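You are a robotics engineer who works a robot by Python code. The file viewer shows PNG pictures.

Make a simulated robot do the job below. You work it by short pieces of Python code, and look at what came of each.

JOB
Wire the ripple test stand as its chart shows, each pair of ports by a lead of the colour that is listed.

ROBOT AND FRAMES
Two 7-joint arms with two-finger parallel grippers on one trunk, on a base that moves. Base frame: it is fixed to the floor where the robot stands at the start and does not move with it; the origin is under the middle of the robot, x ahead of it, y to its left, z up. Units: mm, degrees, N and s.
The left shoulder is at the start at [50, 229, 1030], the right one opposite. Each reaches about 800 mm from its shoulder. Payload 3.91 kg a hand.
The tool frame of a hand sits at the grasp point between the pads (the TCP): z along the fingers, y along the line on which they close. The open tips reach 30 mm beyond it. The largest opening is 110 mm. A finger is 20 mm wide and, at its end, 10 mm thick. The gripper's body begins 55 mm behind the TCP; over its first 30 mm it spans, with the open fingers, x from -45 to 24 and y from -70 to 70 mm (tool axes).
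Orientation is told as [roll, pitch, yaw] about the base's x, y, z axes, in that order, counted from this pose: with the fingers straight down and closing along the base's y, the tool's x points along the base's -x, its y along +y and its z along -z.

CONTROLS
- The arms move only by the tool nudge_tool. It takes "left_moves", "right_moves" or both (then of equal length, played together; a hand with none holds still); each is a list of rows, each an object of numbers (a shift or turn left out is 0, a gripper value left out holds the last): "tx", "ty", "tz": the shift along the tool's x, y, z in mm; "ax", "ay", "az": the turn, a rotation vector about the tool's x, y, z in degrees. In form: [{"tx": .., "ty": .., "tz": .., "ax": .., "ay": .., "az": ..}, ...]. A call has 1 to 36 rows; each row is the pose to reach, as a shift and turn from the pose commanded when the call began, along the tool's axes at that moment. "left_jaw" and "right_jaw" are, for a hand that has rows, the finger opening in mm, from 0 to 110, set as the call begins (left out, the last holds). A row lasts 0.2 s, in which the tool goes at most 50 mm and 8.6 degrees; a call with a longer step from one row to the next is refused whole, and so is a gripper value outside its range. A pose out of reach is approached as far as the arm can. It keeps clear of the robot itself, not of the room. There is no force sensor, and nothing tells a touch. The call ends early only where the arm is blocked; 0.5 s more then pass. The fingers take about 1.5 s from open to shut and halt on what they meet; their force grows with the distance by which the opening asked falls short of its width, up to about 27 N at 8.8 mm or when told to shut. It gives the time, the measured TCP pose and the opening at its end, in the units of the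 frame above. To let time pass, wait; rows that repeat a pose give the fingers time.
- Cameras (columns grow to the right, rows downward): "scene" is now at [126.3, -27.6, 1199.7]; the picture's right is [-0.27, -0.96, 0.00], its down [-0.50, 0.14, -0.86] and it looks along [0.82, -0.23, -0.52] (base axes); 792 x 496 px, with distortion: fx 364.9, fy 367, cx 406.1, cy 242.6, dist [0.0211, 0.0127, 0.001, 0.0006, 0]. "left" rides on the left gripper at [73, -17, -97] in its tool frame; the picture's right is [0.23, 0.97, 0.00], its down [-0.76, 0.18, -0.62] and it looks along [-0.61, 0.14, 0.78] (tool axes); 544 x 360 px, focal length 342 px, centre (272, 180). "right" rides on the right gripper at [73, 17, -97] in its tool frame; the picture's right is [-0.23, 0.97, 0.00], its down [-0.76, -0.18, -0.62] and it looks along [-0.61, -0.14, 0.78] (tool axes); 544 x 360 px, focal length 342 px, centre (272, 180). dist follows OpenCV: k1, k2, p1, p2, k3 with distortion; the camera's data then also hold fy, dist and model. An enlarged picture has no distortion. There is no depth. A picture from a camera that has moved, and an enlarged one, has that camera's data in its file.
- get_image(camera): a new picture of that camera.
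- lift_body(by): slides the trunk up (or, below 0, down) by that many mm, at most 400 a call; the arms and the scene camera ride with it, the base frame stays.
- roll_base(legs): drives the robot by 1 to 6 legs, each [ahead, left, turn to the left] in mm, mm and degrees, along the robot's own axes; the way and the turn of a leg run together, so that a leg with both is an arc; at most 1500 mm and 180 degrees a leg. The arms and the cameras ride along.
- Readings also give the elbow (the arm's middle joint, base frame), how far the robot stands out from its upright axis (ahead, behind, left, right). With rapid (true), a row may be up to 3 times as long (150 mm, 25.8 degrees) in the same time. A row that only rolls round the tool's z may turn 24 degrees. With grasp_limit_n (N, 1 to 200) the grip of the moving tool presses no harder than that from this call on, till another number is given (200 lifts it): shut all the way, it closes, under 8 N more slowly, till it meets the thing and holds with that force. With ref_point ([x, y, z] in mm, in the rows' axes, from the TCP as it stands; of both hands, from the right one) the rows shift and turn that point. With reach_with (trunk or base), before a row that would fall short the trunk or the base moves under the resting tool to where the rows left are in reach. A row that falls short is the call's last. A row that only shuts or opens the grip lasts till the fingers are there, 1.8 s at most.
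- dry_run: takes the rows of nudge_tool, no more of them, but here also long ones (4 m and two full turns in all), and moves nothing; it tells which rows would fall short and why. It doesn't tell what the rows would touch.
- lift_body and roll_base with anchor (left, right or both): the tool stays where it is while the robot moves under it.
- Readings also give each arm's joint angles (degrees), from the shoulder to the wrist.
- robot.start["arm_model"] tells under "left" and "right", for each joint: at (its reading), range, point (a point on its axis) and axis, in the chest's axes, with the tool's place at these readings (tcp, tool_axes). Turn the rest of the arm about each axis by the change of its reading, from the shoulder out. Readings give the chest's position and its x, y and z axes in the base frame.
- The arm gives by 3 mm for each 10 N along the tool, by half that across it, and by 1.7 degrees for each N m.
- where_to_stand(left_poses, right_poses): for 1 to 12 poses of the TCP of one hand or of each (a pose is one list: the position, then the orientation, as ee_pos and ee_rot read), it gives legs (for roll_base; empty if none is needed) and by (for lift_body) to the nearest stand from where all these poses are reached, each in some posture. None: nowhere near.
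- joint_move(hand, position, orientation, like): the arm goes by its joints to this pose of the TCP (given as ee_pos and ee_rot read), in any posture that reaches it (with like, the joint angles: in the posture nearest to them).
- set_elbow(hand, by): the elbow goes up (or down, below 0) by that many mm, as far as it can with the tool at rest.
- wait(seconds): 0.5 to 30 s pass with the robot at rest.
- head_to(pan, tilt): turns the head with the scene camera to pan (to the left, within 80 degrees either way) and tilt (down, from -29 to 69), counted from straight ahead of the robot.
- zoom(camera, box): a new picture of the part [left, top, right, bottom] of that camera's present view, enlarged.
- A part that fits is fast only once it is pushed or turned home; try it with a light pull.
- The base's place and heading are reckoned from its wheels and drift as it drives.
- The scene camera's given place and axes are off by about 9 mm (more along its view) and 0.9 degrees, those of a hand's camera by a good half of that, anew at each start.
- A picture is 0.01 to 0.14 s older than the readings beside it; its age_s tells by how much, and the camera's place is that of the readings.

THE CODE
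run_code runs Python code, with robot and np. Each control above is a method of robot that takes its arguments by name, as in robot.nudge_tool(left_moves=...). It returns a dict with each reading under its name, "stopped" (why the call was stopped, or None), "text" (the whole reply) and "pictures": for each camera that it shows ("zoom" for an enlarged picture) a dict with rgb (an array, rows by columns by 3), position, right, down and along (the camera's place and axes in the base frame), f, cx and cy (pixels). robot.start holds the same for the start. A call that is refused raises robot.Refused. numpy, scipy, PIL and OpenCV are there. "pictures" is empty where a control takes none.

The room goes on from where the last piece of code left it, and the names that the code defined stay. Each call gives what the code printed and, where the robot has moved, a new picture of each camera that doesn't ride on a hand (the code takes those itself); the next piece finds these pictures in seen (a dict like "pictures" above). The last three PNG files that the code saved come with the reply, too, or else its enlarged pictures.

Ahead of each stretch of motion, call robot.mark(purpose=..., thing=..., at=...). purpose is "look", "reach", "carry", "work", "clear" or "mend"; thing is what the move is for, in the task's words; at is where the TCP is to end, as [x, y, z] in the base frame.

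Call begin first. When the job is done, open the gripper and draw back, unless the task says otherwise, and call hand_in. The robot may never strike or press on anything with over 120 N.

Request:
begin()

```text
The code runs in /workdir/runs/start0.
t: 0.0
left_ee_pos: [413.4, -40.1, 1041.2]
left_ee_rot: [-0.1, 0.0, -0.1]
left_width: 110.1
left_joint angles: [101.8, 2.3, -66.8, 79.0, 98.0, -115.2, 80.9]
left_elbow: [351.8, 221.8, 1102.9]
right_ee_pos: [363.6, -447.8, 1068.7]
right_ee_rot: [0.0, -0.1, 0.0]
right_width: 110.1
right_joint angles: [-2.5, 118.9, 19.5, 94.1, 120.7, -102.4, 13.2]
right_elbow: [75.2, -497.1, 1182.2]
trunk travel left (down, up): [-250.0, 253.0]
robot x, y, heading: [3.5, -1.3, -0.3]
stands out: [460.0, 295.0, 295.0, 564.0]
chest position: [0.4, -0.5, 1028.6]
chest axes: [[1.0, 0.0, 0.0], [0.0, 1.0, 0.0], [0.0, 0.0, 1.0]]
head pan, tilt: [-15.9, 31.1]
at 0 s; pictures: scene
```

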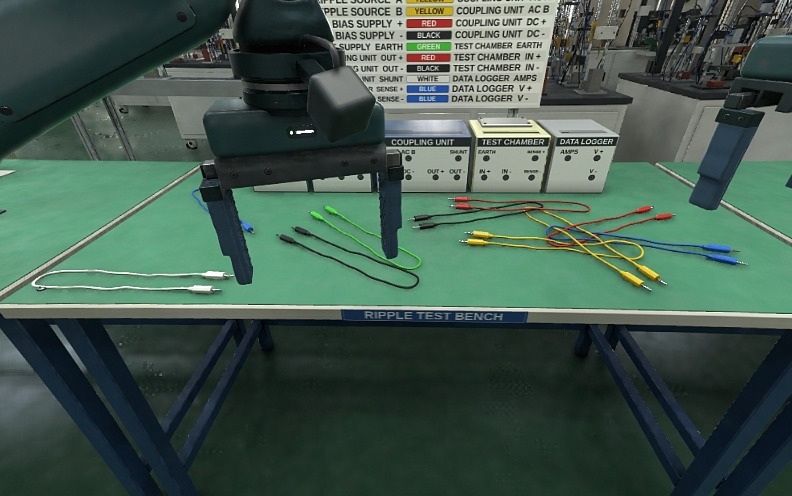

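```python
import json, pprint
s=robot.start
print(s.keys())
for k,v in s.items():
    if k not in('pictures',): print(k, v)
p=s['pictures']
for k,v in p.items(): print(k,{a:(b if a!='rgb' else b.shape) for a,b in v.items()})
r=robot.zoom(camera='scene',box=[300,0,640,210])
print(r['text'])
print({a:(b if a!='rgb' else b.shape) for a,b in r['pictures']['zoom'].items()})
print([m for m in dir(robot) if not m.startswith('_')])
```

```text
dict_keys(['stopped', 'text', 't', 'left_ee_pos', 'left_ee_rot', 'left_width', 'left_joint angles', 'left_elbow', 'right_ee_pos', 'right_ee_rot', 'right_width', 'right_joint angles', 'right_elbow', 'trunk travel left (down, up)', 'robot x, y, heading', 'stands out', 'chest position', 'chest axes', 'head pan, tilt', 'pictures', 'arm_model'])
stopped None
text t: 0.0
left_ee_pos: [413.4, -40.1, 1041.2]
left_ee_rot: [-0.1, 0.0, -0.1]
left_width: 110.1
left_joint angles: [101.8, 2.3, -66.8, 79.0, 98.0, -115.2, 80.9]
left_elbow: [351.8, 221.8, 1102.9]
right_ee_pos: [363.6, -447.8, 1068.7]
right_ee_rot: [0.0, -0.1, 0.0]
right_width: 110.1
right_joint angles: [-2.5, 118.9, 19.5, 94.1, 120.7, -102.4, 13.2]
right_elbow: [75.2, -497.1, 1182.2]
trunk travel left (down, up): [-250.0, 253.0]
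robot x, y, heading: [3.5, -1.3, -0.3]
stands out: [460.0, 295.0, 295.0, 564.0]
chest position: [0.4, -0.5, 1028.6]
chest axes: [[1.0, 0.0, 0.0], [0.0, 1.0, 0.0], [0.0, 0.0, 1.0]]
head pan, tilt: [-15.9, 31.1]
t 0.0
left_ee_pos [413.4, -40.1, 1041.2]
left_ee_rot [-0.1, 0.0, -0.1]
left_width 110.1
left_joint angles [101.8, 2.3, -66.8, 79.0, 98.0, -115.2, 80.9]
left_elbow [351.8, 221.8, 1102.9]
right_ee_pos [363.6, -447.8, 1068.7]
right_ee_rot [0.0, -0.1, 0.0]
right_width 110.1
right_joint angles [-2.5, 118.9, 19.5, 94.1, 120.7, -102.4, 13.2]
right_elbow [75.2, -497.1, 1182.2]
trunk travel left (down, up) [-250.0, 253.0]
robot x, y, heading [3.5, -1.3, -0.3]
stands out [460.0, 295.0, 295.0, 564.0]
chest position [0.4, -0.5, 1028.6]
chest axes [[1.0, 0.0, 0.0], [0.0, 1.0, 0.0], [0.0, 0.0, 1.0]]
head pan, tilt [-15.9, 31.1]
arm_model {'left': {'at': [101.85, 2.3, -66.79, 78.98, 98.02, -115.17, 80.91], 'range': [[-66.0, 170.0], [-23.0, 147.0], [-147.0, 147.0], [2.0, 144.0], [-164.0, 164.0], [-115.0, 115.0], [-172.0, 172.0]], 'point': [[50.0, 164.6, 0.0], [50.0, 229.0, 0.0], [140.9, 232.7, 19.1], [352.3, 223.1, 71.5], [385.3, 141.6, 114.8], [414.5, -40.7, 201.6], [414.5, -40.7, 146.6]], 'axis': [[0.0, -1.0, 0.0], [-0.2053, 0.0, 0.9787], [-0.9779, -0.0402, -0.2051], [0.2042, -0.3938, -0.8962], [-0.1429, 0.8937, -0.4253], [-0.9875, -0.1579, 0.0], [0.0, 0.0, 1.0]], 'slides': [False, False, False, False, False, False, False], 'tcp': [414.5, -40.7, 11.6], 'tool_axes': [[-1.0, 0.0, 0.0], [0.0, 1.0, 0.0], [0.0, 0.0, -1.0]]}, 'right': {'at': [-2.54, 118.86, 19.47, 94.09, 120.75, -102.38, 13.18], 'range': [[-66.0, 170.0], [-23.0, 147.0], [-147.0, 147.0], [2.0, 144.0], [-164.0, 164.0], [-115.0, 115.0], [-172.0, 172.0]], 'point': [[50.0, -164.6, 0.0], [50.0, -229.0, 0.0], [52.0, -310.5,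 44.8], [75.7, -497.3, 154.5], [168.8, -493.1, 185.0], [362.8, -447.7, 228.9], [362.8, -447.6, 173.9]], 'axis': [[0.0, -1.0, 0.0], [-0.999, 0.0, 0.0444], [0.0214, -0.8758, 0.4821], [-0.2963, 0.455, 0.8397], [0.9509, 0.2229, 0.2148], [0.2284, -0.9736, -0.0007], [0.0001, 0.0007, -1.0]], 'slides': [False, False, False, False, False, False, False], 'tcp': [362.8, -447.5, 38.9], 'tool_axes': [[-1.0, -0.0004, -0.0001], [-0.0004, 1.0, 0.0007], [0.0001, 0.0007, -1.0]]}}
scene {'position': array([ 126.3,  -27.6, 1199.7]), 'right': array([-0.2738, -0.9618,  0.    ]), 'down': array([-0.4966,  0.1414, -0.8564]), 'along': array([ 0.8237, -0.2345, -0.5163]), 'f': 364.9, 'cx': 406.1, 'cy': 242.6, 'fy': 367.0, 'dist': array([0.0211, 0.0127, 0.001 , 0.0006, 0.    ]), 'model': 'radial', 'age_s': 0.022, 'rgb': (496, 792, 3)}
right {'position': array([ 289.2, -430. , 1166.9]), 'right': array([ 0.2259,  0.9741, -0.0014]), 'down': array([ 0.7615, -0.1757,  0.624 ]), 'along': array([ 0.6076, -0.142 , -0.7815]), 'f': 341.9, 'cx': 272.0, 'cy': 180.0, 'age_s': 0.017, 'rgb': (360, 544, 3)}
left {'position': array([ 341.6,  -58.7, 1137.3]), 'right': array([-0.2258,  0.9741,  0.0011]), 'down': array([0.7621, 0.1759, 0.6231]), 'along': array([ 0.6069,  0.1416, -0.7821]), 'f': 341.9, 'cx': 272.0, 'cy': 180.0, 'age_s': 0.019, 'rgb': (360, 544, 3)}
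2.35 times; it has an f, cx and cy of its own
{'position': array([ 126.3,  -27.6, 1199.7]), 'right': array([-0.2738, -0.9618,  0.    ]), 'down': array([-0.4966,  0.1414, -0.8564]), 'along': array([ 0.8237, -0.2345, -0.5163]), 'f': 857.2, 'cx': 248.8, 'cy': 567.2, 'age_s': 0.022, 'rgb': (498, 792, 3)}
['Refused', 'start']
at 0 s; pictures: 002_zoom.png
```

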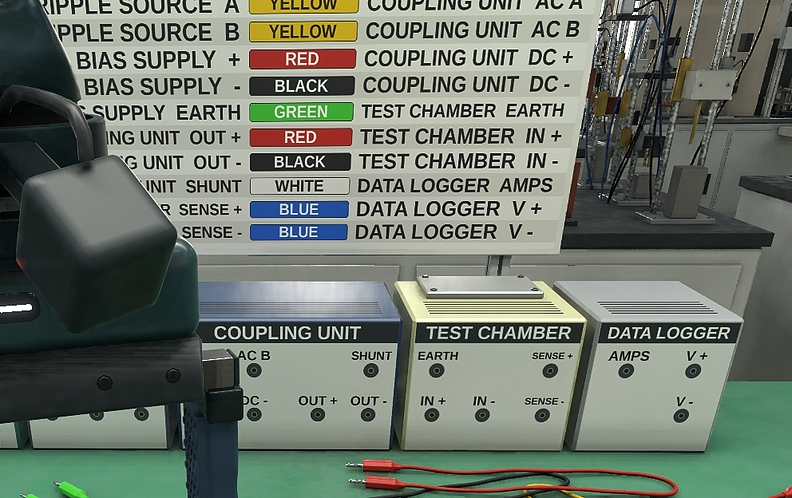

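```python
from PIL import Image
import cv2, os
def save(p,name):
    Image.fromarray(p['rgb']).save(name)
for c in('left','right'):
    r=robot.get_image(camera=c)
    save(r['pictures'][c],f'{c}.png')
r=robot.zoom(camera='scene',box=[380,160,792,320])
save(r['pictures']['zoom'],'z.png')
```

```text
at 0 s; pictures: left.png, right.png, z.png
```

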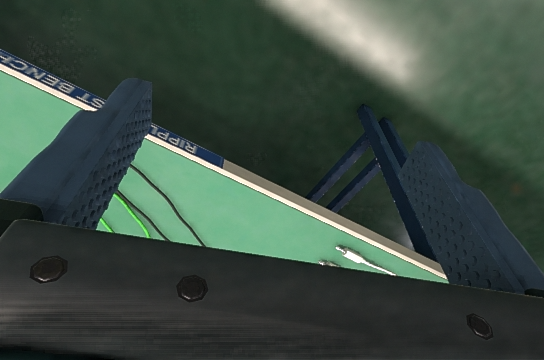

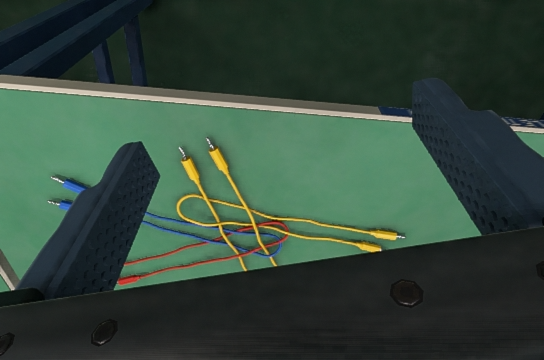

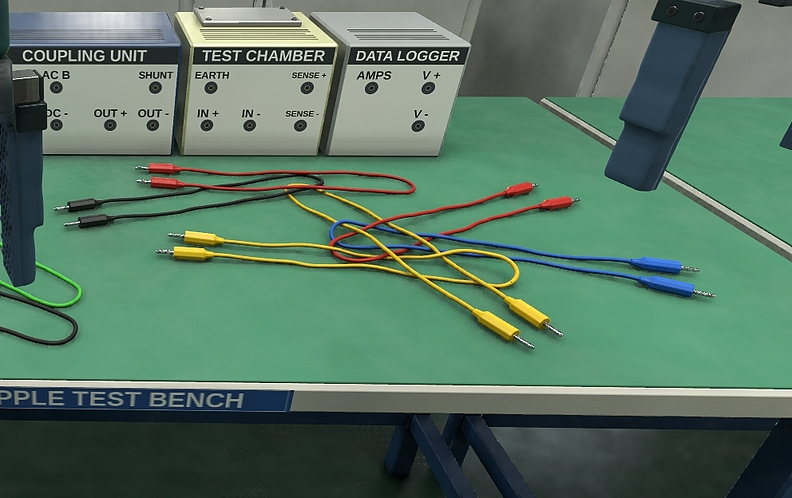

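```python
from scipy.spatial.transform import Rotation as Rot
np.set_printoptions(precision=1,suppress=True,linewidth=150)
def ray(p,u,v):
    f=p['f'];fy=p.get('fy',f)
    if 'dist' in p and p['dist'] is not None:
        K=np.array([[f,0,p['cx']],[0,fy,p['cy']],[0,0,1.]])
        x,y=cv2.undistortPoints(np.array([[[u,v]]],float),K,np.array(p['dist'],float))[0,0]
    else: x=(u-p['cx'])/f;y=(v-p['cy'])/fy
    d=np.array(p['along'])+x*np.array(p['right'])+y*np.array(p['down'])
    return np.array(p['position'],float),d/np.linalg.norm(d)
def proj(p,X):
    X=np.atleast_2d(X)-p['position']
    c=np.stack([X@p['right'],X@p['down'],X@p['along']],1)
    f=p['f'];fy=p.get('fy',f)
    if 'dist' in p and p['dist'] is not None:
        K=np.array([[f,0,p['cx']],[0,fy,p['cy']],[0,0,1.]])
        return cv2.projectPoints(c,np.zeros(3),np.zeros(3),K,np.array(p['dist'],float))[0][:,0]
    return np.stack([p['cx']+f*c[:,0]/c[:,2],p['cy']+fy*c[:,1]/c[:,2]],1)
def tri(*rs):
    A=np.zeros((3,3));b=np.zeros(3)
    for o,d in rs:
        M=np.eye(3)-np.outer(d,d);A+=M;b+=M@o
    X=np.linalg.solve(A,b)
    return X,[round(float(np.linalg.norm(np.cross(X-o,d))),1) for o,d in rs]
def onz(p,u,v,z):
    o,d=ray(p,u,v);return o+d*(z-o[2])/d[2]
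Z=r['pictures']['zoom'];R0=robot.get_image(camera='right')['pictures']['right']
for a,b in[((562,335),(181,148)),((533,347),(209,140)),((698,269),(48,203)),((714,295),(52,178)),((156,252),(405,236))]:
    print(tri(ray(Z,*a),ray(R0,*b)))
S0=robot.start['pictures']['scene']
for z in(750,780,800,820,850):
    print(z,[onz(S0,u,v,z) for u,v in[(2,304),(780,313),(200,165),(657,163),(255,192),(604,193)]])
```

```text
(array([ 489.5, -591.7,  814.1]), [0.1, 0.1])
(array([ 485. , -554.7,  813.7]), [1.3, 1.3])
(array([ 531.1, -802.6,  819.3]), [1.4, 1.4])
(array([ 492.1, -768.7,  820.8]), [0.9, 0.9])
(array([ 734.3, -317. ,  800.3]), [1.8, 1.8])
750 [array([839.7, 531.8, 750. ]), array([ 434.2, -801. ,  750. ]), array([1572.2,  339.9,  750. ]), array([ 1132.6, -1266.3,   750. ]), array([1260.4,  133.7,  750. ]), array([ 959.3, -891.5,  750. ])]
780 [array([792.1, 494.5, 780. ]), array([ 413.7, -749.4,  780. ]), array([1475.7,  315.4,  780. ]), array([ 1065.5, -1183.7,   780. ]), array([1184.8,  123. ,  780. ]), array([ 903.7, -833.9,  780. ])]
800 [array([760.4, 469.6, 800. ]), array([ 400., -715.,  800.]), array([1411.4,  299. ,  800. ]), array([ 1020.8, -1128.6,   800. ]), array([1134.3,  115.8,  800. ]), array([ 866.7, -795.5,  800. ])]
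820 [array([728.7, 444.7, 820. ]), array([ 386.3, -680.6,  820. ]), array([1347.1,  282.7,  820. ]), array([  976. , -1073.5,   820. ]), array([1083.9,  108.6,  820. ]), array([ 829.6, -757. ,  820. ])]
850 [array([681.1, 407.4, 850. ]), array([ 365.8, -629. ,  850. ]), array([1250.7,  258.2,  850. ]), array([ 908.9, -990.8,  850. ]), array([1008.2,   97.9,  850. ]), array([ 774. , -699.4,  850. ])]
at 0 s; pictures: none, as the robot has not moved
```

```python
from scipy.spatial.transform import Slerp
R0m=np.diag([-1.,1,-1])
def rpy2R(rpy): return Rot.from_euler('xyz',rpy,degrees=True).as_matrix()@R0m
def R2rpy(R): return Rot.from_matrix(R@R0m).as_euler('xyz',degrees=True)
last=robot.start
def meas(h,rd=None):
    rd=rd or last
    return np.array(rd[h+'_ee_pos'],float),rpy2R(rd[h+'_ee_rot'])
cmd={'left':(np.array([414.5,-41.2,1040.5]),rpy2R([0,0,0])),'right':(np.array([363.,-447.5,1068.7]),rpy2R([0,0,0]))}
def rows_from(h,poses):
    p0,Ra=cmd[h];rows=[]
    for p,R in poses:
        t=Ra.T@(p-p0);a=Rot.from_matrix(Ra.T@R).as_rotvec(degrees=True)
        rows.append(dict(tx=float(t[0]),ty=float(t[1]),tz=float(t[2]),ax=float(a[0]),ay=float(a[1]),az=float(a[2])))
    return rows
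def line(a,b,n):
    sl=Slerp([0,1],Rot.from_matrix([a[1],b[1]]));out=[]
    for i in range(1,n+1):
        s=i/n;s=0.5*s+0.5*(3*s*s-2*s**3)
        out.append((a[0]+(b[0]-a[0])*s,sl(s).as_matrix()))
    return out
tgt=(np.array([400.,290,1050]),rpy2R([0,-15,0]))
rows=rows_from('left',line(cmd['left'],tgt,9))
print(robot.dry_run(left_moves=rows)['text'])
robot.mark(purpose='look',thing='chart',at=tgt[0].tolist())
last=robot.nudge_tool(left_moves=rows,left_jaw=40);cmd['left']=tgt
print(last['text'])
last=robot.head_to(pan=-16.5,tilt=17)
print(last['text'])
```

```text
every row is in reach
t: 2.2
left_ee_pos: [398.1, 291.2, 1048.3]
left_ee_rot: [-0.2, -15.1, 0.0]
left_width: 40.6
left_joint angles: [116.4, 65.2, -80.9, 114.0, 102.7, -105.6, 50.9]
left_elbow: [177.6, 500.6, 1100.4]
right_ee_pos: [363.6, -447.8, 1068.7]
right_ee_rot: [0.1, -0.1, 0.0]
right_width: 110.1
right_joint angles: [-2.5, 118.8, 19.5, 94.1, 120.7, -102.4, 13.2]
right_elbow: [75.2, -497.1, 1182.2]
left joints allow a turn about the tool's z of: [220.0, -120.0]
trunk travel left (down, up): [-250.0, 253.0]
robot x, y, heading: [3.5, -1.3, -0.3]
stands out: [426.0, 295.0, 567.0, 564.0]
chest position: [0.4, -0.5, 1028.7]
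chest axes: [[1.0, 0.0, 0.0], [0.0, 1.0, -0.0001], [0.0, 0.0001, 1.0]]
head pan, tilt: [-15.9, 31.1]
t: 3.4
left_ee_pos: [399.2, 289.9, 1048.8]
left_ee_rot: [-0.1, -15.1, 0.0]
left_width: 40.6
left_joint angles: [116.5, 65.1, -80.9, 114.0, 102.6, -105.6, 51.1]
left_elbow: [177.6, 500.6, 1100.4]
right_ee_pos: [363.6, -447.8, 1068.7]
right_ee_rot: [0.0, -0.1, 0.0]
right_width: 110.1
right_joint angles: [-2.5, 118.9, 19.5, 94.1, 120.7, -102.4, 13.2]
right_elbow: [76.7, -497.4, 1186.3]
trunk travel left (down, up): [-250.0, 253.0]
robot x, y, heading: [3.5, -1.3, -0.3]
stands out: [426.0, 295.0, 567.0, 564.0]
chest position: [0.4, -0.5, 1028.7]
chest axes: [[1.0, 0.0, 0.0], [0.0, 1.0, 0.0], [0.0, 0.0, 1.0]]
head pan, tilt: [-16.5, 16.9]
at 3 s; pictures: scene
```

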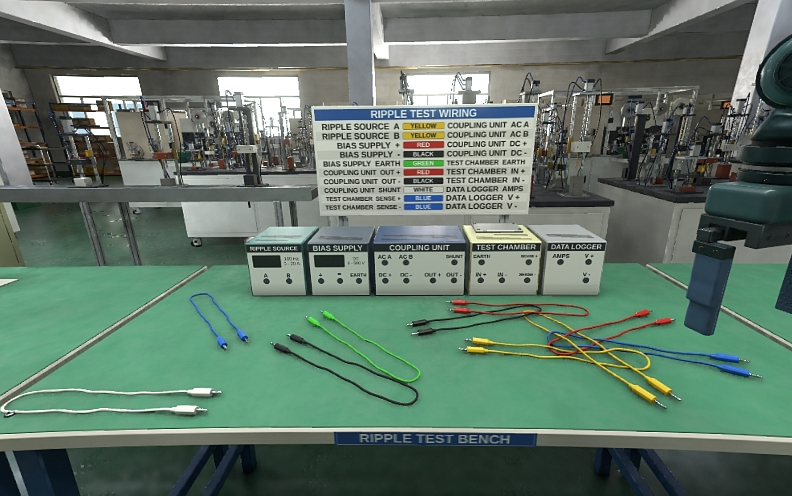

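```python
import pickle
S1=seen['scene']
def zoom(cam,box,name=None):
    p=robot.zoom(camera=cam,box=[int(b) for b in box])['pictures']['zoom']
    if name: save(p,name)
    return p
ZA={}
ZA['chart']=zoom('scene',[300,95,550,225],'chart.png')
ZA['pl']=zoom('scene',[240,200,430,319],'pl.png')
ZA['pr']=zoom('scene',[420,200,610,319],'pr.png')
for k,v in ZA.items(): print(k,{a:(b if a!='rgb' else b.shape) for a,b in v.items()})
```

```text
chart {'position': array([ 130.5,  -29.9, 1225.4]), 'right': array([-0.3, -1. ,  0. ]), 'down': array([-0.3,  0.1, -1. ]), 'along': array([ 0.9, -0.3, -0.3]), 'f': 1159.8, 'cx': 336.6, 'cy': 509.4, 'age_s': 0.038, 'rgb': (498, 792, 3)}
pl {'position': array([ 130.5,  -29.9, 1225.4]), 'right': array([-0.3, -1. ,  0. ]), 'down': array([-0.3,  0.1, -1. ]), 'along': array([ 0.9, -0.3, -0.3]), 'f': 1526.7, 'cx': 691.9, 'cy': 179.1, 'age_s': 0.038, 'rgb': (498, 792, 3)}
pr {'position': array([ 130.5,  -29.9, 1225.4]), 'right': array([-0.3, -1. ,  0. ]), 'down': array([-0.3,  0.1, -1. ]), 'along': array([ 0.9, -0.3, -0.3]), 'f': 1535.1, 'cx': -58.3, 'cy': 178.6, 'age_s': 0.038, 'rgb': (498, 792, 3)}
at 3 s; pictures: chart.png, pl.png, pr.png
```

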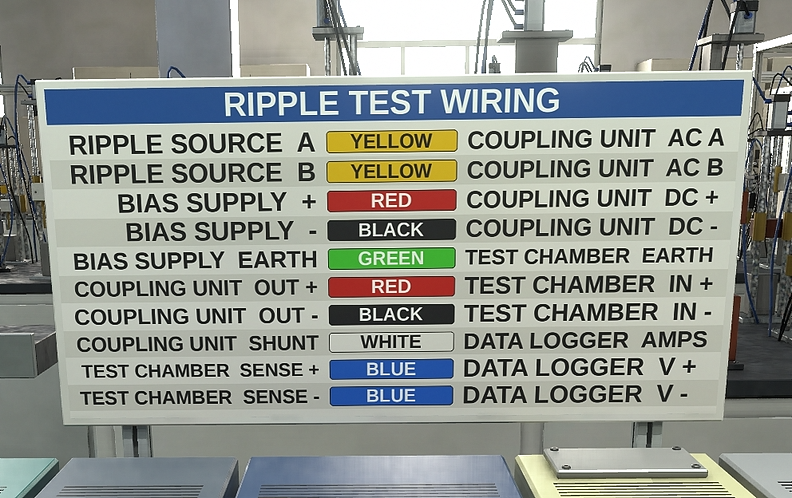

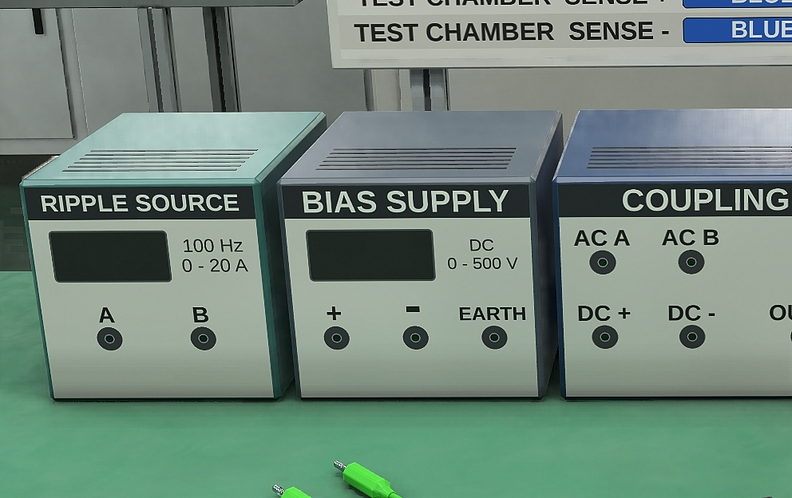

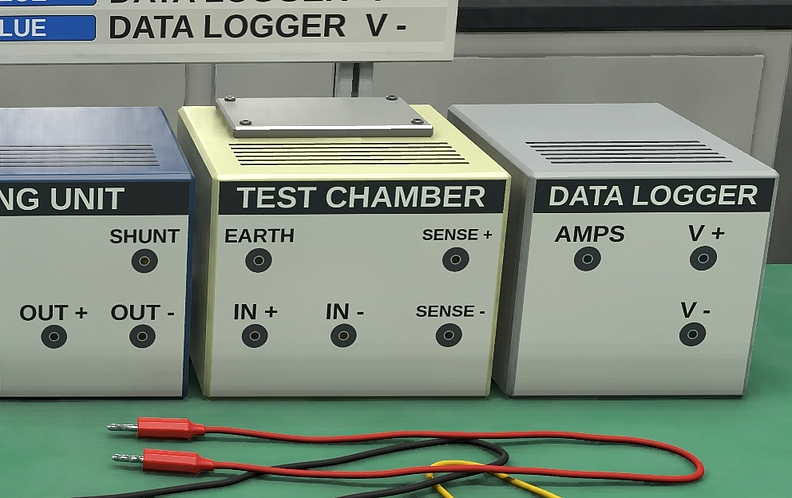

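```python
np.set_printoptions(precision=2,suppress=True,linewidth=150)
ZA['t1']=zoom('scene',[0,280,264,445],'t1.png')
ZA['t2']=zoom('scene',[255,280,485,425],'t2.png')
ZA['t3']=zoom('scene',[480,275,690,406],'t3.png')
for z in (800,805,810):
    print(z,[onz(S1,u,v,z) for u,v in[(2,434),(790,439),(207,266),(647,264)]])
    print([onz(ZA['pl'],u,v,z) for u,v in[(52,401),(280,401),(300,401),(545,400)]],[onz(ZA['pr'],u,v,z) for u,v in[(185,400),(490,399),(745,398)]])
```

```text
800 [array([730.39, 404.35, 800.  ]), array([ 399.14, -680.59,  800.  ]), array([1405.4 ,  277.44,  800.  ]), array([ 1011.88, -1126.38,   800.  ])]
[array([1114.87,  111.33,  800.  ]), array([1073.03,  -30.27,  800.  ]), array([1069.36,  -42.69,  800.  ]), array([1025.88, -195.15,  800.  ])] [array([ 955.39, -437.47,  800.  ]), array([ 900.87, -627.25,  800.  ]), array([ 855.38, -786.54,  800.  ])]
805 [array([723.34, 399.25, 805.  ]), array([ 395.98, -672.95,  805.  ]), array([1390.42,  273.83,  805.  ]), array([ 1001.52, -1113.5 ,   805.  ])]
[array([1103.3 ,  109.67,  805.  ]), array([1061.95,  -30.26,  805.  ]), array([1058.32,  -42.54,  805.  ]), array([1015.35, -193.2 ,  805.  ])] [array([ 945.69, -432.68,  805.  ]), array([ 891.82, -620.23,  805.  ]), array([ 846.86, -777.64,  805.  ])]
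810 [array([716.29, 394.14, 810.  ]), array([ 392.82, -665.3 ,  810.  ]), array([1375.43,  270.22,  810.  ]), array([  991.16, -1100.61,   810.  ])]
[array([1091.73,  108.01,  810.  ]), array([1050.87,  -30.26,  810.  ]), array([1047.29,  -42.39,  810.  ]), array([1004.83, -191.26,  810.  ])] [array([ 935.99, -427.89,  810.  ]), array([ 882.76, -613.21,  810.  ]), array([ 838.34, -768.75,  810.  ])]
at 3 s; pictures: t1.png, t2.png, t3.png
```

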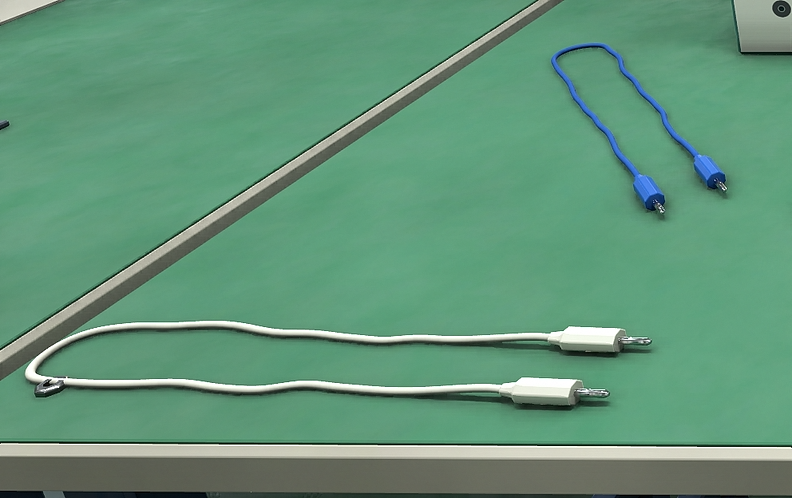

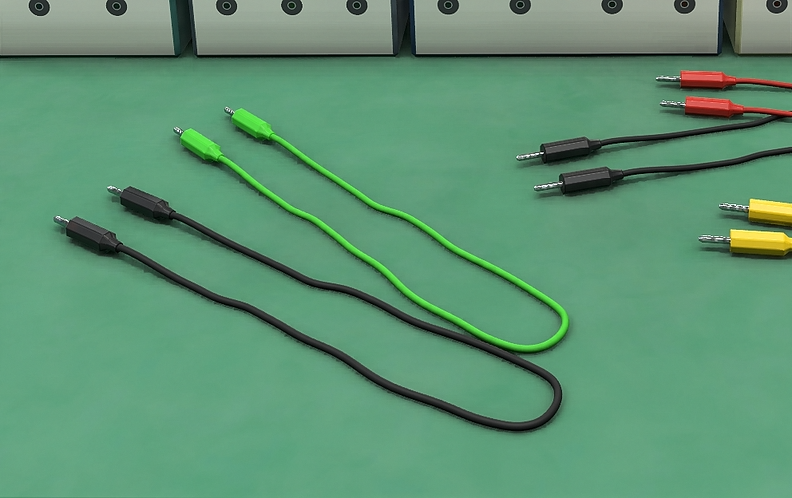

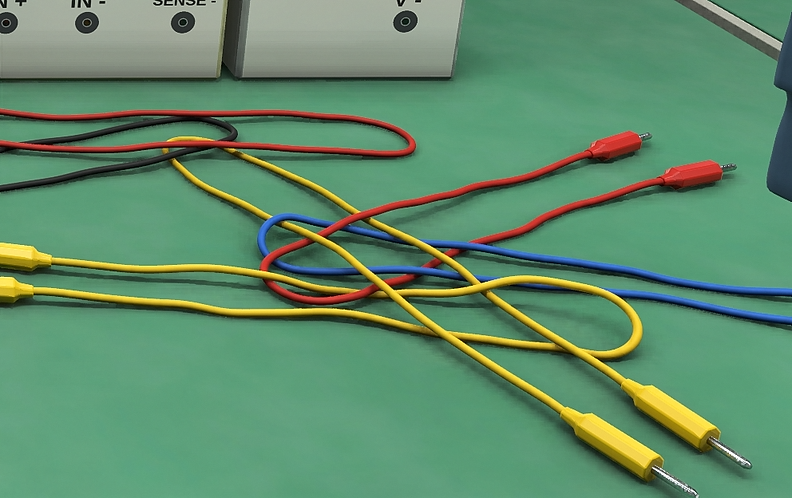

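```python
ZA['n']=zoom('scene',[0,385,70,429],'n.png')
ZA['x1']=zoom('scene',[490,295,590,358],'x1.png')
ZA['x2']=zoom('scene',[535,320,655,395],'x2.png')
```

```text
at 3 s; pictures: n.png, x1.png, x2.png
```

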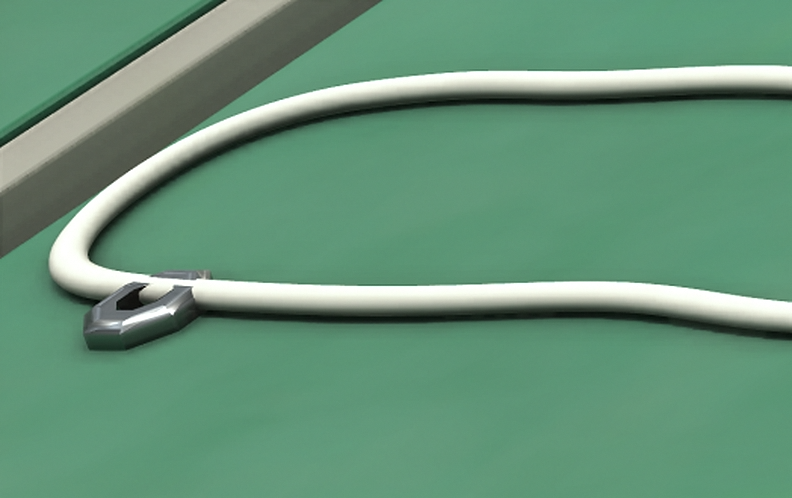

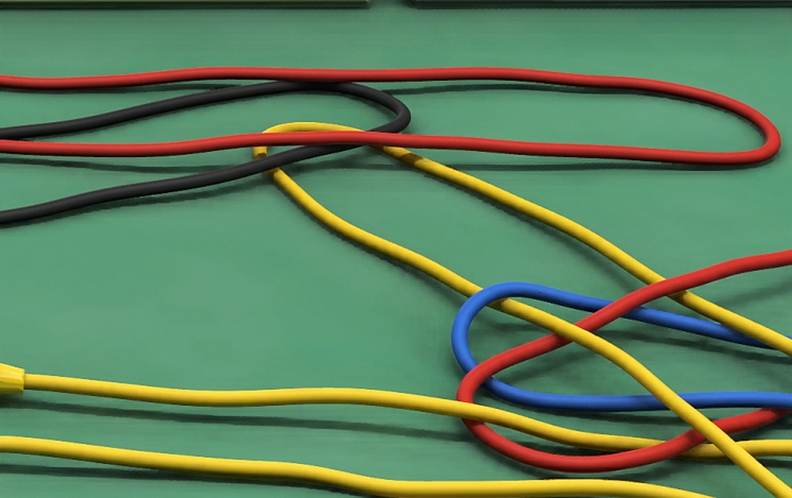

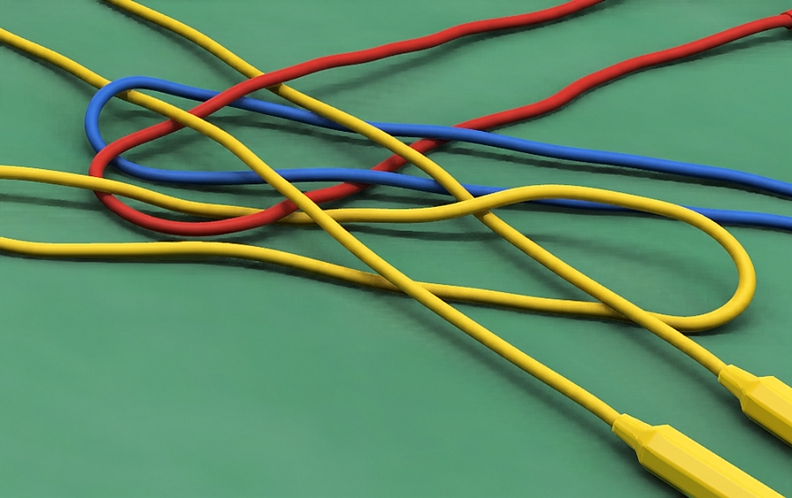

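```python
ZA['t4']=zoom('scene',[640,295,792,425],'t4.png')
ZA['t5']=zoom('scene',[395,285,555,385],'t5.png')
def Rz(a): return Rot.from_euler('z',a,degrees=True).as_matrix()
HB=-17.5
toB=lambda X: Rz(-HB)@X
zt=805
leads={
'white':[(206,411),(190,410),(172,409),(130,410),(100,408),(65,408),(30,408),(8,411),(3,407),(20,396),(55,390),(100,392),(150,394),(190,392),(205,392),(220,392)],
'blueL':[(226,349),(221,341),(215,333),(204,319),(196,308),(191,298),(200,293),(210,295),(218,308),(230,322),(238,330),(243,337),(248,344)],
'green':[(307,318),(313,322),(320,326),(345,343),(370,360),(395,378),(410,382),(420,374),(412,364),(385,351),(365,339),(335,320),(327,315),(320,311)],
'blackL':[(271,343),(282,348),(290,352),(325,368),(355,385),(385,400),(405,405),(417,398),(412,387),(385,376),(345,362),(305,342),(297,338),(286,334)],
'blackR':[(405,325),(418,323),(430,321),(470,316),(510,308),(536,305),(542,310),(520,317),(480,324),(437,331),(425,332),(411,334)],
'redF':[(446,302),(460,302),(470,303),(520,305),(570,305),(589,313),(575,316),(520,314),(470,311),(460,310),(447,309)],
'yelF':[(668,409),(650,398),(630,384),(595,361),(565,338),(540,327),(523,315),(530,311),(560,324),(600,346),(630,367),(647,377),(663,388),(681,400)],
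'yelL':[(465,339),(480,341),(494,344),(540,347),(580,353),(620,350),(645,355),(648,368),(625,368),(570,358),(530,357),(488,352),(475,350),(458,349)],
'redR':[(653,311),(643,314),(635,317),(580,331),(551,346),(562,355),(590,348),(620,333),(655,324),(665,322),(676,319)],
'blueR':[(748,362),(728,358),(710,356),(650,348),(600,340),(555,333),(549,342),(565,348),(620,349),(680,358),(718,366),(738,372),(762,377)]}
for k,v in leads.items():
    P=np.array([toB(onz(S1,u,w,zt+5)) for u,w in v])
    L=np.linalg.norm(np.diff(P,axis=0),axis=1).sum()
    d0=P[0]-P[2];d1=P[-1]-P[-3]
    print(k,round(L),P[1,:2].round(),round(np.degrees(np.arctan2(d0[1],d0[0]))),P[-2,:2].round(),round(np.degrees(np.arctan2(d1[1],d1[0]))),'loop',P[len(P)//2,:2].round())
def onplane(p,u,v,n,c):
    o,d=ray(p,u,v);return o+d*(c-n@o)/(n@d)
nB=Rz(-16.12)@np.array([1.,0,0]);cB=nB@np.array([1015.35,-193.2,805])
pp={'A':('pl',109,338),'B':('pl',203,338),'+':('pl',336,337),'-':('pl',415,337),'BE':('pl',494,337),'DC+':('pl',605,336),'DC-':('pl',692,336),'ACA':('pl',602,262),'ACB':('pl',691,262),
'OUT+':('pr',54,336),'OUT-':('pr',142,336),'SHUNT':('pr',144,260),'TE':('pr',258,260),'IN+':('pr',254,335),'IN-':('pr',343,335),'S-':('pr',448,335),'S+':('pr',455,259),'AMPS':('pr',587,258),'V+':('pr',703,258),'V-':('pr',692,334),'top':('pr',350,175)}
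for k,(z,u,v) in pp.items(): print(k,toB(onplane(ZA[z],u,v,nB,cB)).round(1))
```

```text
white 662 [604. 356.] -95 [644. 355.] -90 loop [617. 646.]
blueL 680 [796. 406.] -138 [812. 368.] -140 loop [1028.  580.]
green 695 [876. 237.] 48 [909. 212.] 46 loop [694.  -4.]
blackL 700 [772. 271.] 58 [809. 253.] 58 loop [633.   2.]
blackR 710 [875.  -3.] 109 [837. -18.] 103 loop [ 945. -305.]
redF 700 [ 983. -111.] 86 [ 940. -106.] 80 loop [ 933. -411.]
yelF 694 [ 645. -376.] -156 [ 670. -412.] -161 loop [ 939. -274.]
yelL 740 [ 804. -130.] 73 [ 771. -115.] 81 loop [ 724. -421.]
redR 722 [ 932. -536.] -62 [ 896. -562.] -68 loop [ 759. -281.]
blueR 726 [ 763. -589.] -106 [ 721. -572.] -119 loop [ 804. -272.]
A [1019.9  395.   848.6]
B [1021.3  335.8  848.4]
+ [1023.3  251.8  848.9]
- [1024.5  202.   848.8]
BE [1025.7  152.1  848.7]
DC+ [1027.4   81.9  849.2]
DC- [1028.7   26.9  849. ]
ACA [1027.4   82.9  898.9]
ACB [1028.7   27.5  898.8]
OUT+ [1030.4  -43.8  849.1]
OUT- [1031.8  -99.2  849. ]
SHUNT [1031.7  -98.5  899.8]
TE [1033.4 -169.3  899.7]
IN+ [1033.5 -169.8  849.5]
IN- [1034.8 -225.9  849.3]
S- [1036.4 -292.3  849.2]
S+ [1036.4 -291.7  900.1]
AMPS [1038.4 -373.8  900.5]
V+ [1040.1 -446.1  900.4]
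V- [1040.1 -446.5  849.4]
top [1034.7 -222.2  954.7]
at 3 s; pictures: t4.png, t5.png
```

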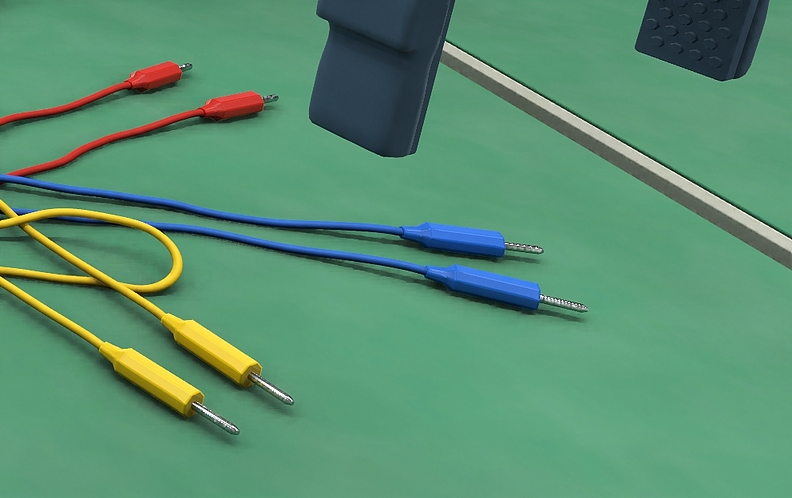

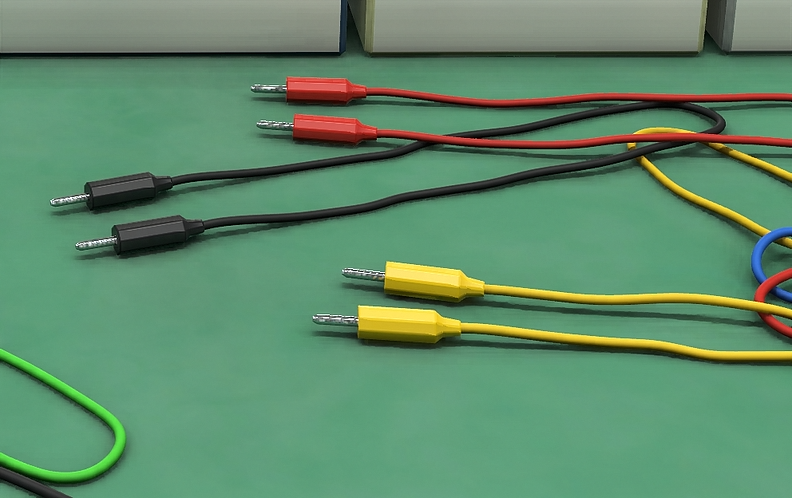

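```python
from scipy.optimize import least_squares
AM=robot.start['arm_model']
def fk(h,q,full=False):
    m=AM[h];R=np.eye(3);t=np.zeros(3);pts=[]
    for i in range(7):
        ax=np.array(m['axis'][i],float);ax/=np.linalg.norm(ax);pt=np.array(m['point'][i],float)
        pts.append(R@pt+t)
        Ri=Rot.from_rotvec(ax*np.radians(q[i]-m['at'][i])).as_matrix()
        t=R@(pt-Ri@pt)+t;R=R@Ri
    p=R@np.array(m['tcp'])+t;Rt=R@np.array(m['tool_axes']).T
    return (p,Rt,np.array(pts)) if full else (p,Rt)
p,Rt,pts=fk('left',last['left_joint angles'],True)
print(p+last['chest position'],R2rpy(Rt),pts)
print(np.linalg.norm(pts[3]-pts[1]),np.linalg.norm(pts[5]-pts[3]))
for j4 in(2,10,20,40):
    q=list(last['left_joint angles']);q[3]=j4;pts=fk('left',q,True)[2];print(j4,np.linalg.norm(pts[5]-pts[1]))
def ik(h,p,R,q0,w=0.01):
    rg=np.array(AM[h]['range']);q0=np.clip(q0,rg[:,0]+1.1,rg[:,1]-1.1)
    def f(q):
        a,b=fk(h,q);return np.r_[a-p,3*Rot.from_matrix(b@R.T).as_rotvec(degrees=True),w*(q-q0)]
    s=least_squares(f,q0,bounds=(rg[:,0]+1,rg[:,1]-1),max_nfev=60)
    return s.x,np.linalg.norm(s.fun[:6])
TH=24
def toolR(yaw,th=None): return rpy2R([0,-(TH if th is None else th),yaw])
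print(toolR(0))
plugs={'white':[(604,356,-95),(644,355,-90)],'blueL':[(796,406,-138),(812,368,-140)],'green':[(876,237,48),(909,212,46)],'blackL':[(772,271,58),(809,253,58)],'blackR':[(875,-3,109),(837,-18,103)],'redF':[(983,-111,86),(940,-106,80)],'yelF':[(645,-376,-156),(670,-412,-161)],'yelL':[(804,-130,73),(771,-115,81)],'redR':[(932,-536,-62),(896,-562,-68)],'blueR':[(763,-589,-106),(721,-572,-119)]}
portY={'A':395,'B':336,'+':252,'-':202,'BE':152,'DC+':82,'DC-':27,'OUT+':-44,'OUT-':-99,'IN+':-170,'IN-':-226,'S-':-292,'AMPS':-374,'V-':-446}
for bx in(380,420):
  for h in('left','right'):
    sh=np.array([bx+50,229 if h=='left' else -229,1029.])
    print(bx,h,{k:int(np.linalg.norm(np.array([1010,y,850])-214*toolR(0)[:,2]-sh)) for k,y in portY.items()})
    print({k:[int(np.linalg.norm(np.array([x,y,812])-214*toolR(a)[:,2]-sh)) for x,y,a in v] for k,v in plugs.items()})
```

```text
[ 398.68  290.03 1047.62] [ -0.01 -15.17   0.09] [[ 50.   164.6    0.  ]
 [ 50.   229.     0.  ]
 [ 85.04 313.3   17.5 ]
 [181.42 501.93  69.09]
 [243.58 443.2  116.98]
 [348.56 290.49 202.29]
 [362.95 290.5  149.21]]
310.6961990580751 300.64161547710614
2 610.6354820151225
10 611.1916869455272
20 607.7018023610204
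40 586.9127541094145
[[-0.91  0.    0.41]
 [ 0.    1.    0.  ]
 [-0.41  0.   -0.91]]
380 left {'A': 520, 'B': 504, '+': 493, '-': 493, 'BE': 499, 'DC+': 514, 'DC-': 532, 'OUT+': 563, 'OUT-': 592, 'IN+': 634, 'IN-': 671, 'S-': 717, 'AMPS': 779, 'V-': 836}
{'white': [281, 302], 'blueL': [491, 489], 'green': [392, 426], 'blackL': [298, 337], 'blackR': [568, 540], 'redF': [694, 649], 'yelF': [641, 692], 'yelL': [563, 540], 'redR': [828, 832], 'blueR': [816, 798]}
380 right {'A': 795, 'B': 750, '+': 688, '-': 655, 'BE': 623, 'DC+': 583, 'DC-': 555, 'OUT+': 526, 'OUT-': 510, 'IN+': 496, 'IN-': 493, 'S-': 497, 'AMPS': 514, 'V-': 538}
{'white': [696, 704], 'blueL': [816, 792], 'green': [558, 564], 'blackL': [519, 527], 'blackR': [495, 445], 'redF': [548, 496], 'yelF': [315, 358], 'yelL': [349, 329], 'redR': [515, 501], 'blueR': [451, 427]}
420 left {'A': 482, 'B': 465, '+': 453, '-': 454, 'BE': 459, 'DC+': 476, 'DC-': 496, 'OUT+': 529, 'OUT-': 559, 'IN+': 603, 'IN-': 642, 'S-': 690, 'AMPS': 754, 'V-': 813}
{'white': [257, 275], 'blueL': [456, 453], 'green': [353, 387], 'blackL': [258, 297], 'blackR': [535, 509], 'redF': [663, 619], 'yelF': [624, 674], 'yelL': [539, 517], 'redR': [807, 812], 'blueR': [800, 782]}
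420 right {'A': 771, 'B': 724, '+': 660, '-': 625, 'BE': 592, 'DC+': 549, 'DC-': 520, 'OUT+': 489, 'OUT-': 471, 'IN+': 457, 'IN-': 453, 'S-': 457, 'AMPS': 475, 'V-': 502}
{'white': [686, 693], 'blueL': [796, 770], 'green': [531, 535], 'blackL': [497, 502], 'blackR': [457, 407], 'redF': [508, 456], 'yelF': [278, 322], 'yelL': [309, 289], 'redR': [480, 467], 'blueR': [421, 397]}
at 3 s; pictures: none, as the robot has not moved
```

```python
for i,x0 in enumerate([245,335,425,490]):
    ZA[f'p{i}']=zoom('scene',[x0,222,x0+124,300])
ZA['S1']=S1;ZA['S0']=S0
robot.mark(purpose='look',thing='room under the bench',at=[400,290,1050])
last=robot.head_to(pan=0,tilt=66)
print(last['pictures'].keys())
p=robot.get_image(camera='scene')['pictures']['scene'];ZA['down']=p
print({a:b for a,b in p.items() if a!='rgb'})
```

```text
dict_keys([])
{'position': array([  93.9,    0.1, 1147.7]), 'right': array([ 0., -1.,  0.]), 'down': array([-0.91, -0.  , -0.41]), 'along': array([ 0.41,  0.  , -0.91]), 'f': 364.9, 'cx': 406.1, 'cy': 242.6, 'fy': 367.0, 'dist': array([0.02, 0.01, 0.  , 0.  , 0.  ]), 'model': 'radial', 'age_s': 0.044}
at 5 s; pictures: scene, 023_zoom.png, 024_zoom.png, 025_zoom.png
```

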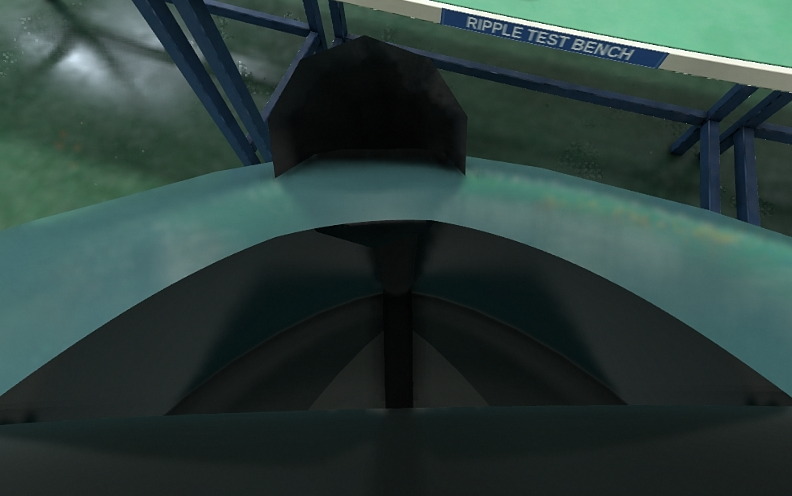

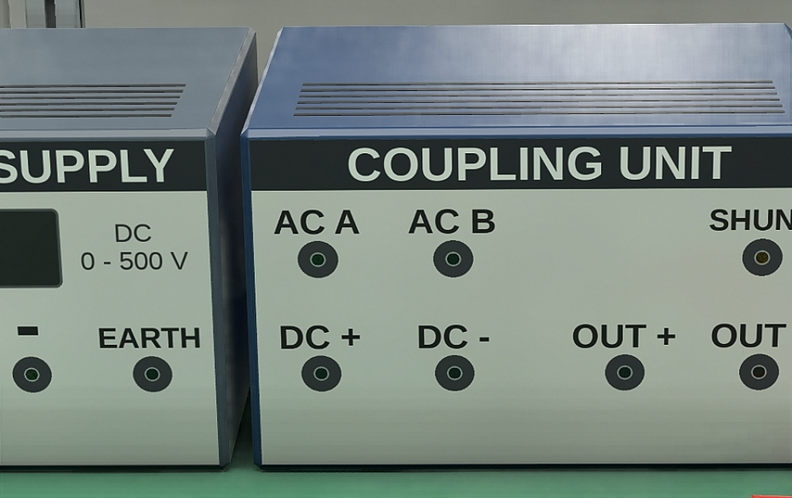

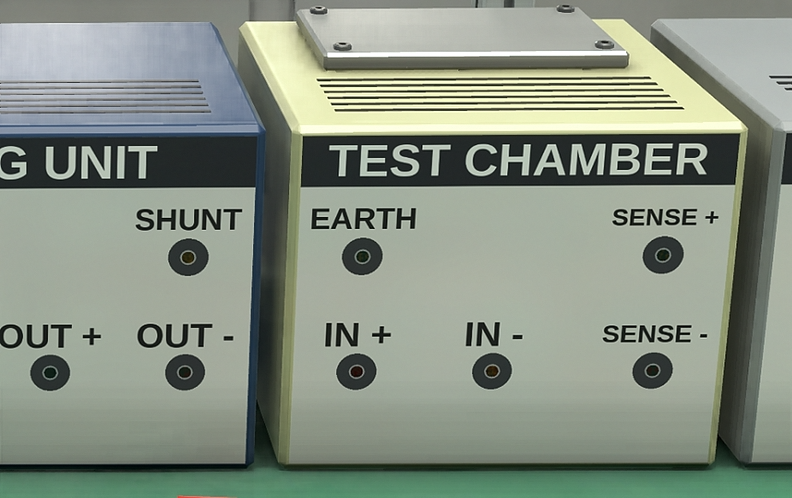

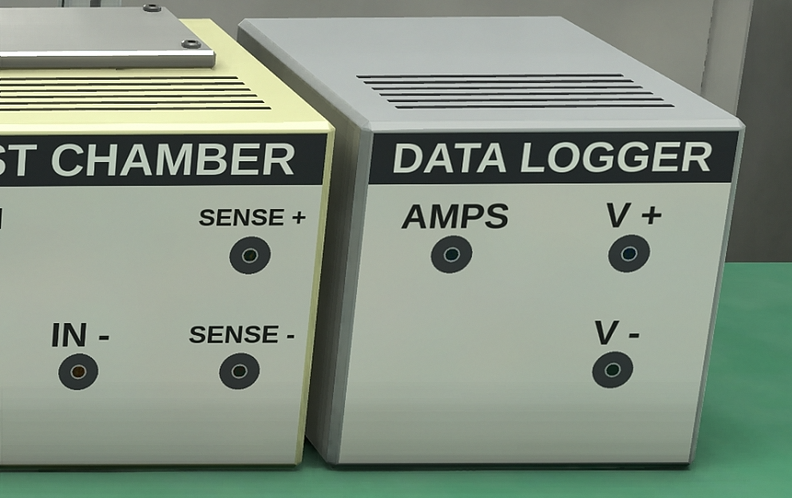

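```python
def probe(h,z,th=60,y=0,yaw=-160):
    Rr=rpy2R([0,-th,yaw])
    P=[(np.array([380.,200,950]),rpy2R([0,-30,yaw/2])),(np.array([330.,y+40,z]),Rr)]+[(np.array([x,y,z],float),Rr) for x in range(300,20,-10)]
    r=robot.dry_run(left_moves=rows_from(h,P))
    return r
for z in(800,720,880):
    r=probe('left',z);print(z,r['text']);print(r.keys())
```

```text
800 left hand would fall short: row 19, 20, 21, 22, 23, 24, 25, 26, 27, 28, 29, 30 (row 19: the arm would meet the robot's body; short by 5.0 mm and 0.0 degrees; no clear posture reaches the last pose from here; it does with the base -141.0 mm ahead and 141.0 to the left; with reach_with the robot looks for a place from which the rows are in reach)
dict_keys(['stopped', 'text', 'left hand would fall short', 'pictures'])
720 left hand would fall short: row 19, 20, 21, 22, 23, 24, 25, 26, 27, 28, 29, 30 (row 19: the arm would meet the robot's body; short by 5.0 mm and 0.0 degrees; no clear posture reaches the last pose from here; it does with the base -141.0 mm ahead and 141.0 to the left; with reach_with the robot looks for a place from which the rows are in reach)
dict_keys(['stopped', 'text', 'left hand would fall short', 'pictures'])
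880 left hand would fall short: row 17, 18, 19, 20, 21, 22, 23, 24, 25, 26, 27, 28, 29, 30 (row 17: the arm would meet the robot's body; short by 9.0 mm and 0.0 degrees; no clear posture reaches the last pose from here; it does with the base -141.0 mm ahead and 141.0 to the left; with reach_with the robot looks for a place from which the rows are in reach)
dict_keys(['stopped', 'text', 'left hand would fall short', 'pictures'])
at 5 s; pictures: scene
```

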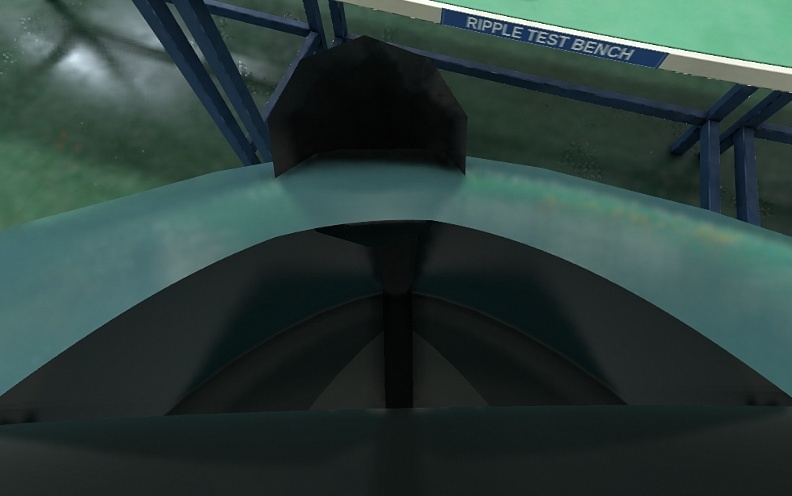

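```python
for uv in[(267,349),(583,356),(240,345),(608,350)]: print(uv,toB(onz(S0,*uv,0)))
nX=Rz(HB)@np.array([1.,0,0])
for uv in[(48,322),(195,470),(160,490),(785,340),(672,490)]: print(uv,[toB(onplane(S0,*uv,nX,x)).round() for x in(590,620,660)])
print([toB(onz(S1,u,v,805)) for u,v in[(2,434),(400,431),(790,439),(207,266),(100,338),(647,264),(780,345)]])
# wide pictures are free: right hand camera sees the right leg
print(robot.dry_run(left_moves=rows_from('left',[cmd['left']]))['text'])
for hd in(0,):
  print(robot.where_to_stand(left_poses=[[*(Rz(HB)@np.array([1000,395,872.])),0,-24,HB],[*(Rz(HB)@np.array([1000,-170,872.])),0,-24,HB]])['text'])
```

```text
(267, 349) [1224.25  638.94    0.  ]
(583, 356) [1226.01 -697.97    0.  ]
(240, 345) [1244.29  763.43    0.  ]
(608, 350) [1263.19 -815.91    0.  ]
(48, 322) [array([590., 634., 755.]), array([620., 674., 726.]), array([660., 728., 688.])]
(195, 470) [array([590., 521., 294.]), array([620., 554., 235.]), array([660., 598., 157.])]
(160, 490) [array([590., 631., 205.]), array([620., 671., 141.]), array([660., 725.,  54.])]
(785, 340) [array([ 590., -588.,  750.]), array([ 620., -627.,  721.]), array([ 660., -679.,  682.])]
(672, 490) [array([ 590., -579.,  281.]), array([ 620., -617.,  221.]), array([ 660., -668.,  141.])]
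[array([569.8 , 598.28, 805.  ]), array([569.72,  27.67, 805.  ]), array([ 580.01, -522.73,  805.  ]), array([1243.72,  679.26,  805.  ]), array([816.83, 669.91, 805.  ]), array([1290. , -760.8,  805. ]), array([ 821.73, -734.73,  805.  ])]
every row is in reach
legs: [[375.0, -225.0, 0.0], [0.0, 0.0, -30.0]]
by: 0.0
at 5 s; pictures: scene
```

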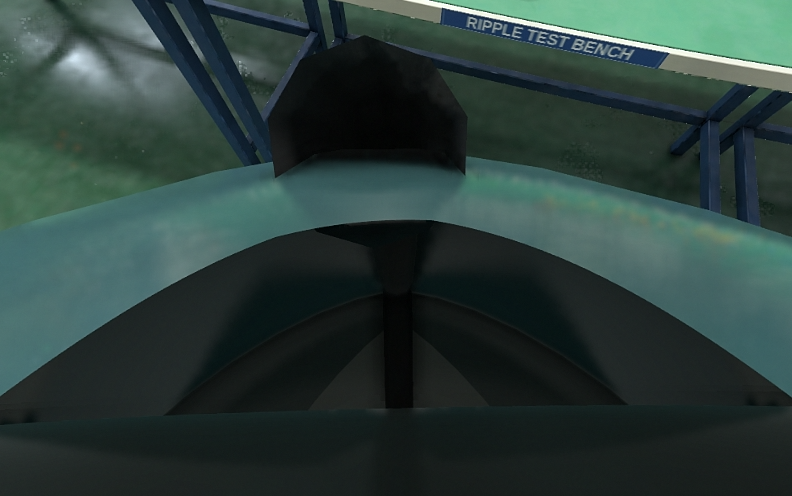

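```python
def arc_leg(d,th):
    a=np.radians(th)/2;k=a/np.sin(a) if abs(a)>1e-6 else 1
    v=Rz(-th/2)@np.array([d[0],d[1],0])*k
    return [float(v[0]),float(v[1]),float(th)]
d=Rz(HB)@np.array([220,-295,0.])
robot.mark(purpose='reach',thing='leads on the bench',at=(Rz(HB)@np.array([620,-5,1050.])).tolist())
last=robot.head_to(pan=0,tilt=35)
leg=arc_leg(d,-17.3);print(d,leg)
last=robot.roll_base(legs=[leg]);print(last['text'])
```

```text
[ 121.11 -347.5     0.  ] [172.65068205317823, -326.57361905467576, -17.3]
t: 9.6
left_ee_pos: [588.7, -193.4, 1049.2]
left_ee_rot: [0.1, -15.0, -18.6]
left_width: 40.6
left_joint angles: [116.5, 65.1, -80.9, 114.0, 102.6, -105.7, 51.1]
left_elbow: [451.8, 74.0, 1100.5]
right_ee_pos: [319.0, -881.7, 1069.0]
right_ee_rot: [0.1, 0.0, -18.7]
right_width: 110.1
right_joint angles: [-2.5, 118.8, 19.5, 94.1, 120.8, -102.4, 13.2]
right_elbow: [31.8, -834.6, 1183.3]
trunk travel left (down, up): [-250.0, 253.0]
robot x, y, heading: [115.1, -341.1, -18.6]
stands out: [427.0, 295.0, 566.0, 564.0]
chest position: [117.8, -341.6, 1030.0]
chest axes: [[0.9476, -0.3193, -0.0005], [0.3193, 0.9476, 0.0004], [0.0003, -0.0005, 1.0]]
head pan, tilt: [0.1, 35.1]
at 10 s; pictures: scene
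```

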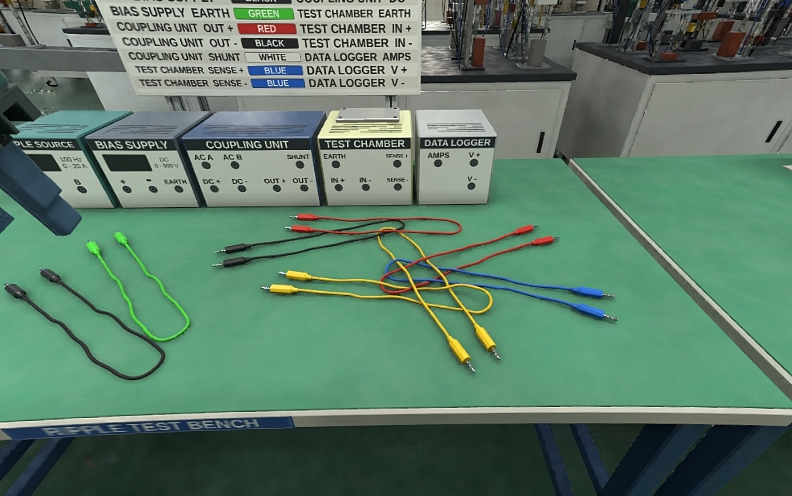

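```python
def img(cam,name=None):
    p=robot.get_image(camera=cam)['pictures'][cam]
    if name: save(p,name)
    return p
ZB={}
ZB['S']=seen['scene']
ZB['L']=img('left','left.png');ZB['R']=img('right','right.png')
for i,x0 in enumerate([60,170,280,375]):
    ZB[f'p{i}']=zoom('scene',[x0,133,x0+132,216])
for i,b in enumerate([[200,205,360,305],[430,290,630,385],[480,205,640,305],[0,215,160,315],[350,210,510,310]]):
    ZB[f't{i}']=zoom('scene',b)
save(ZB['p2'],'p2.png')
rdB=last
```

```text
at 10 s; pictures: left.png, right.png, p2.png
```

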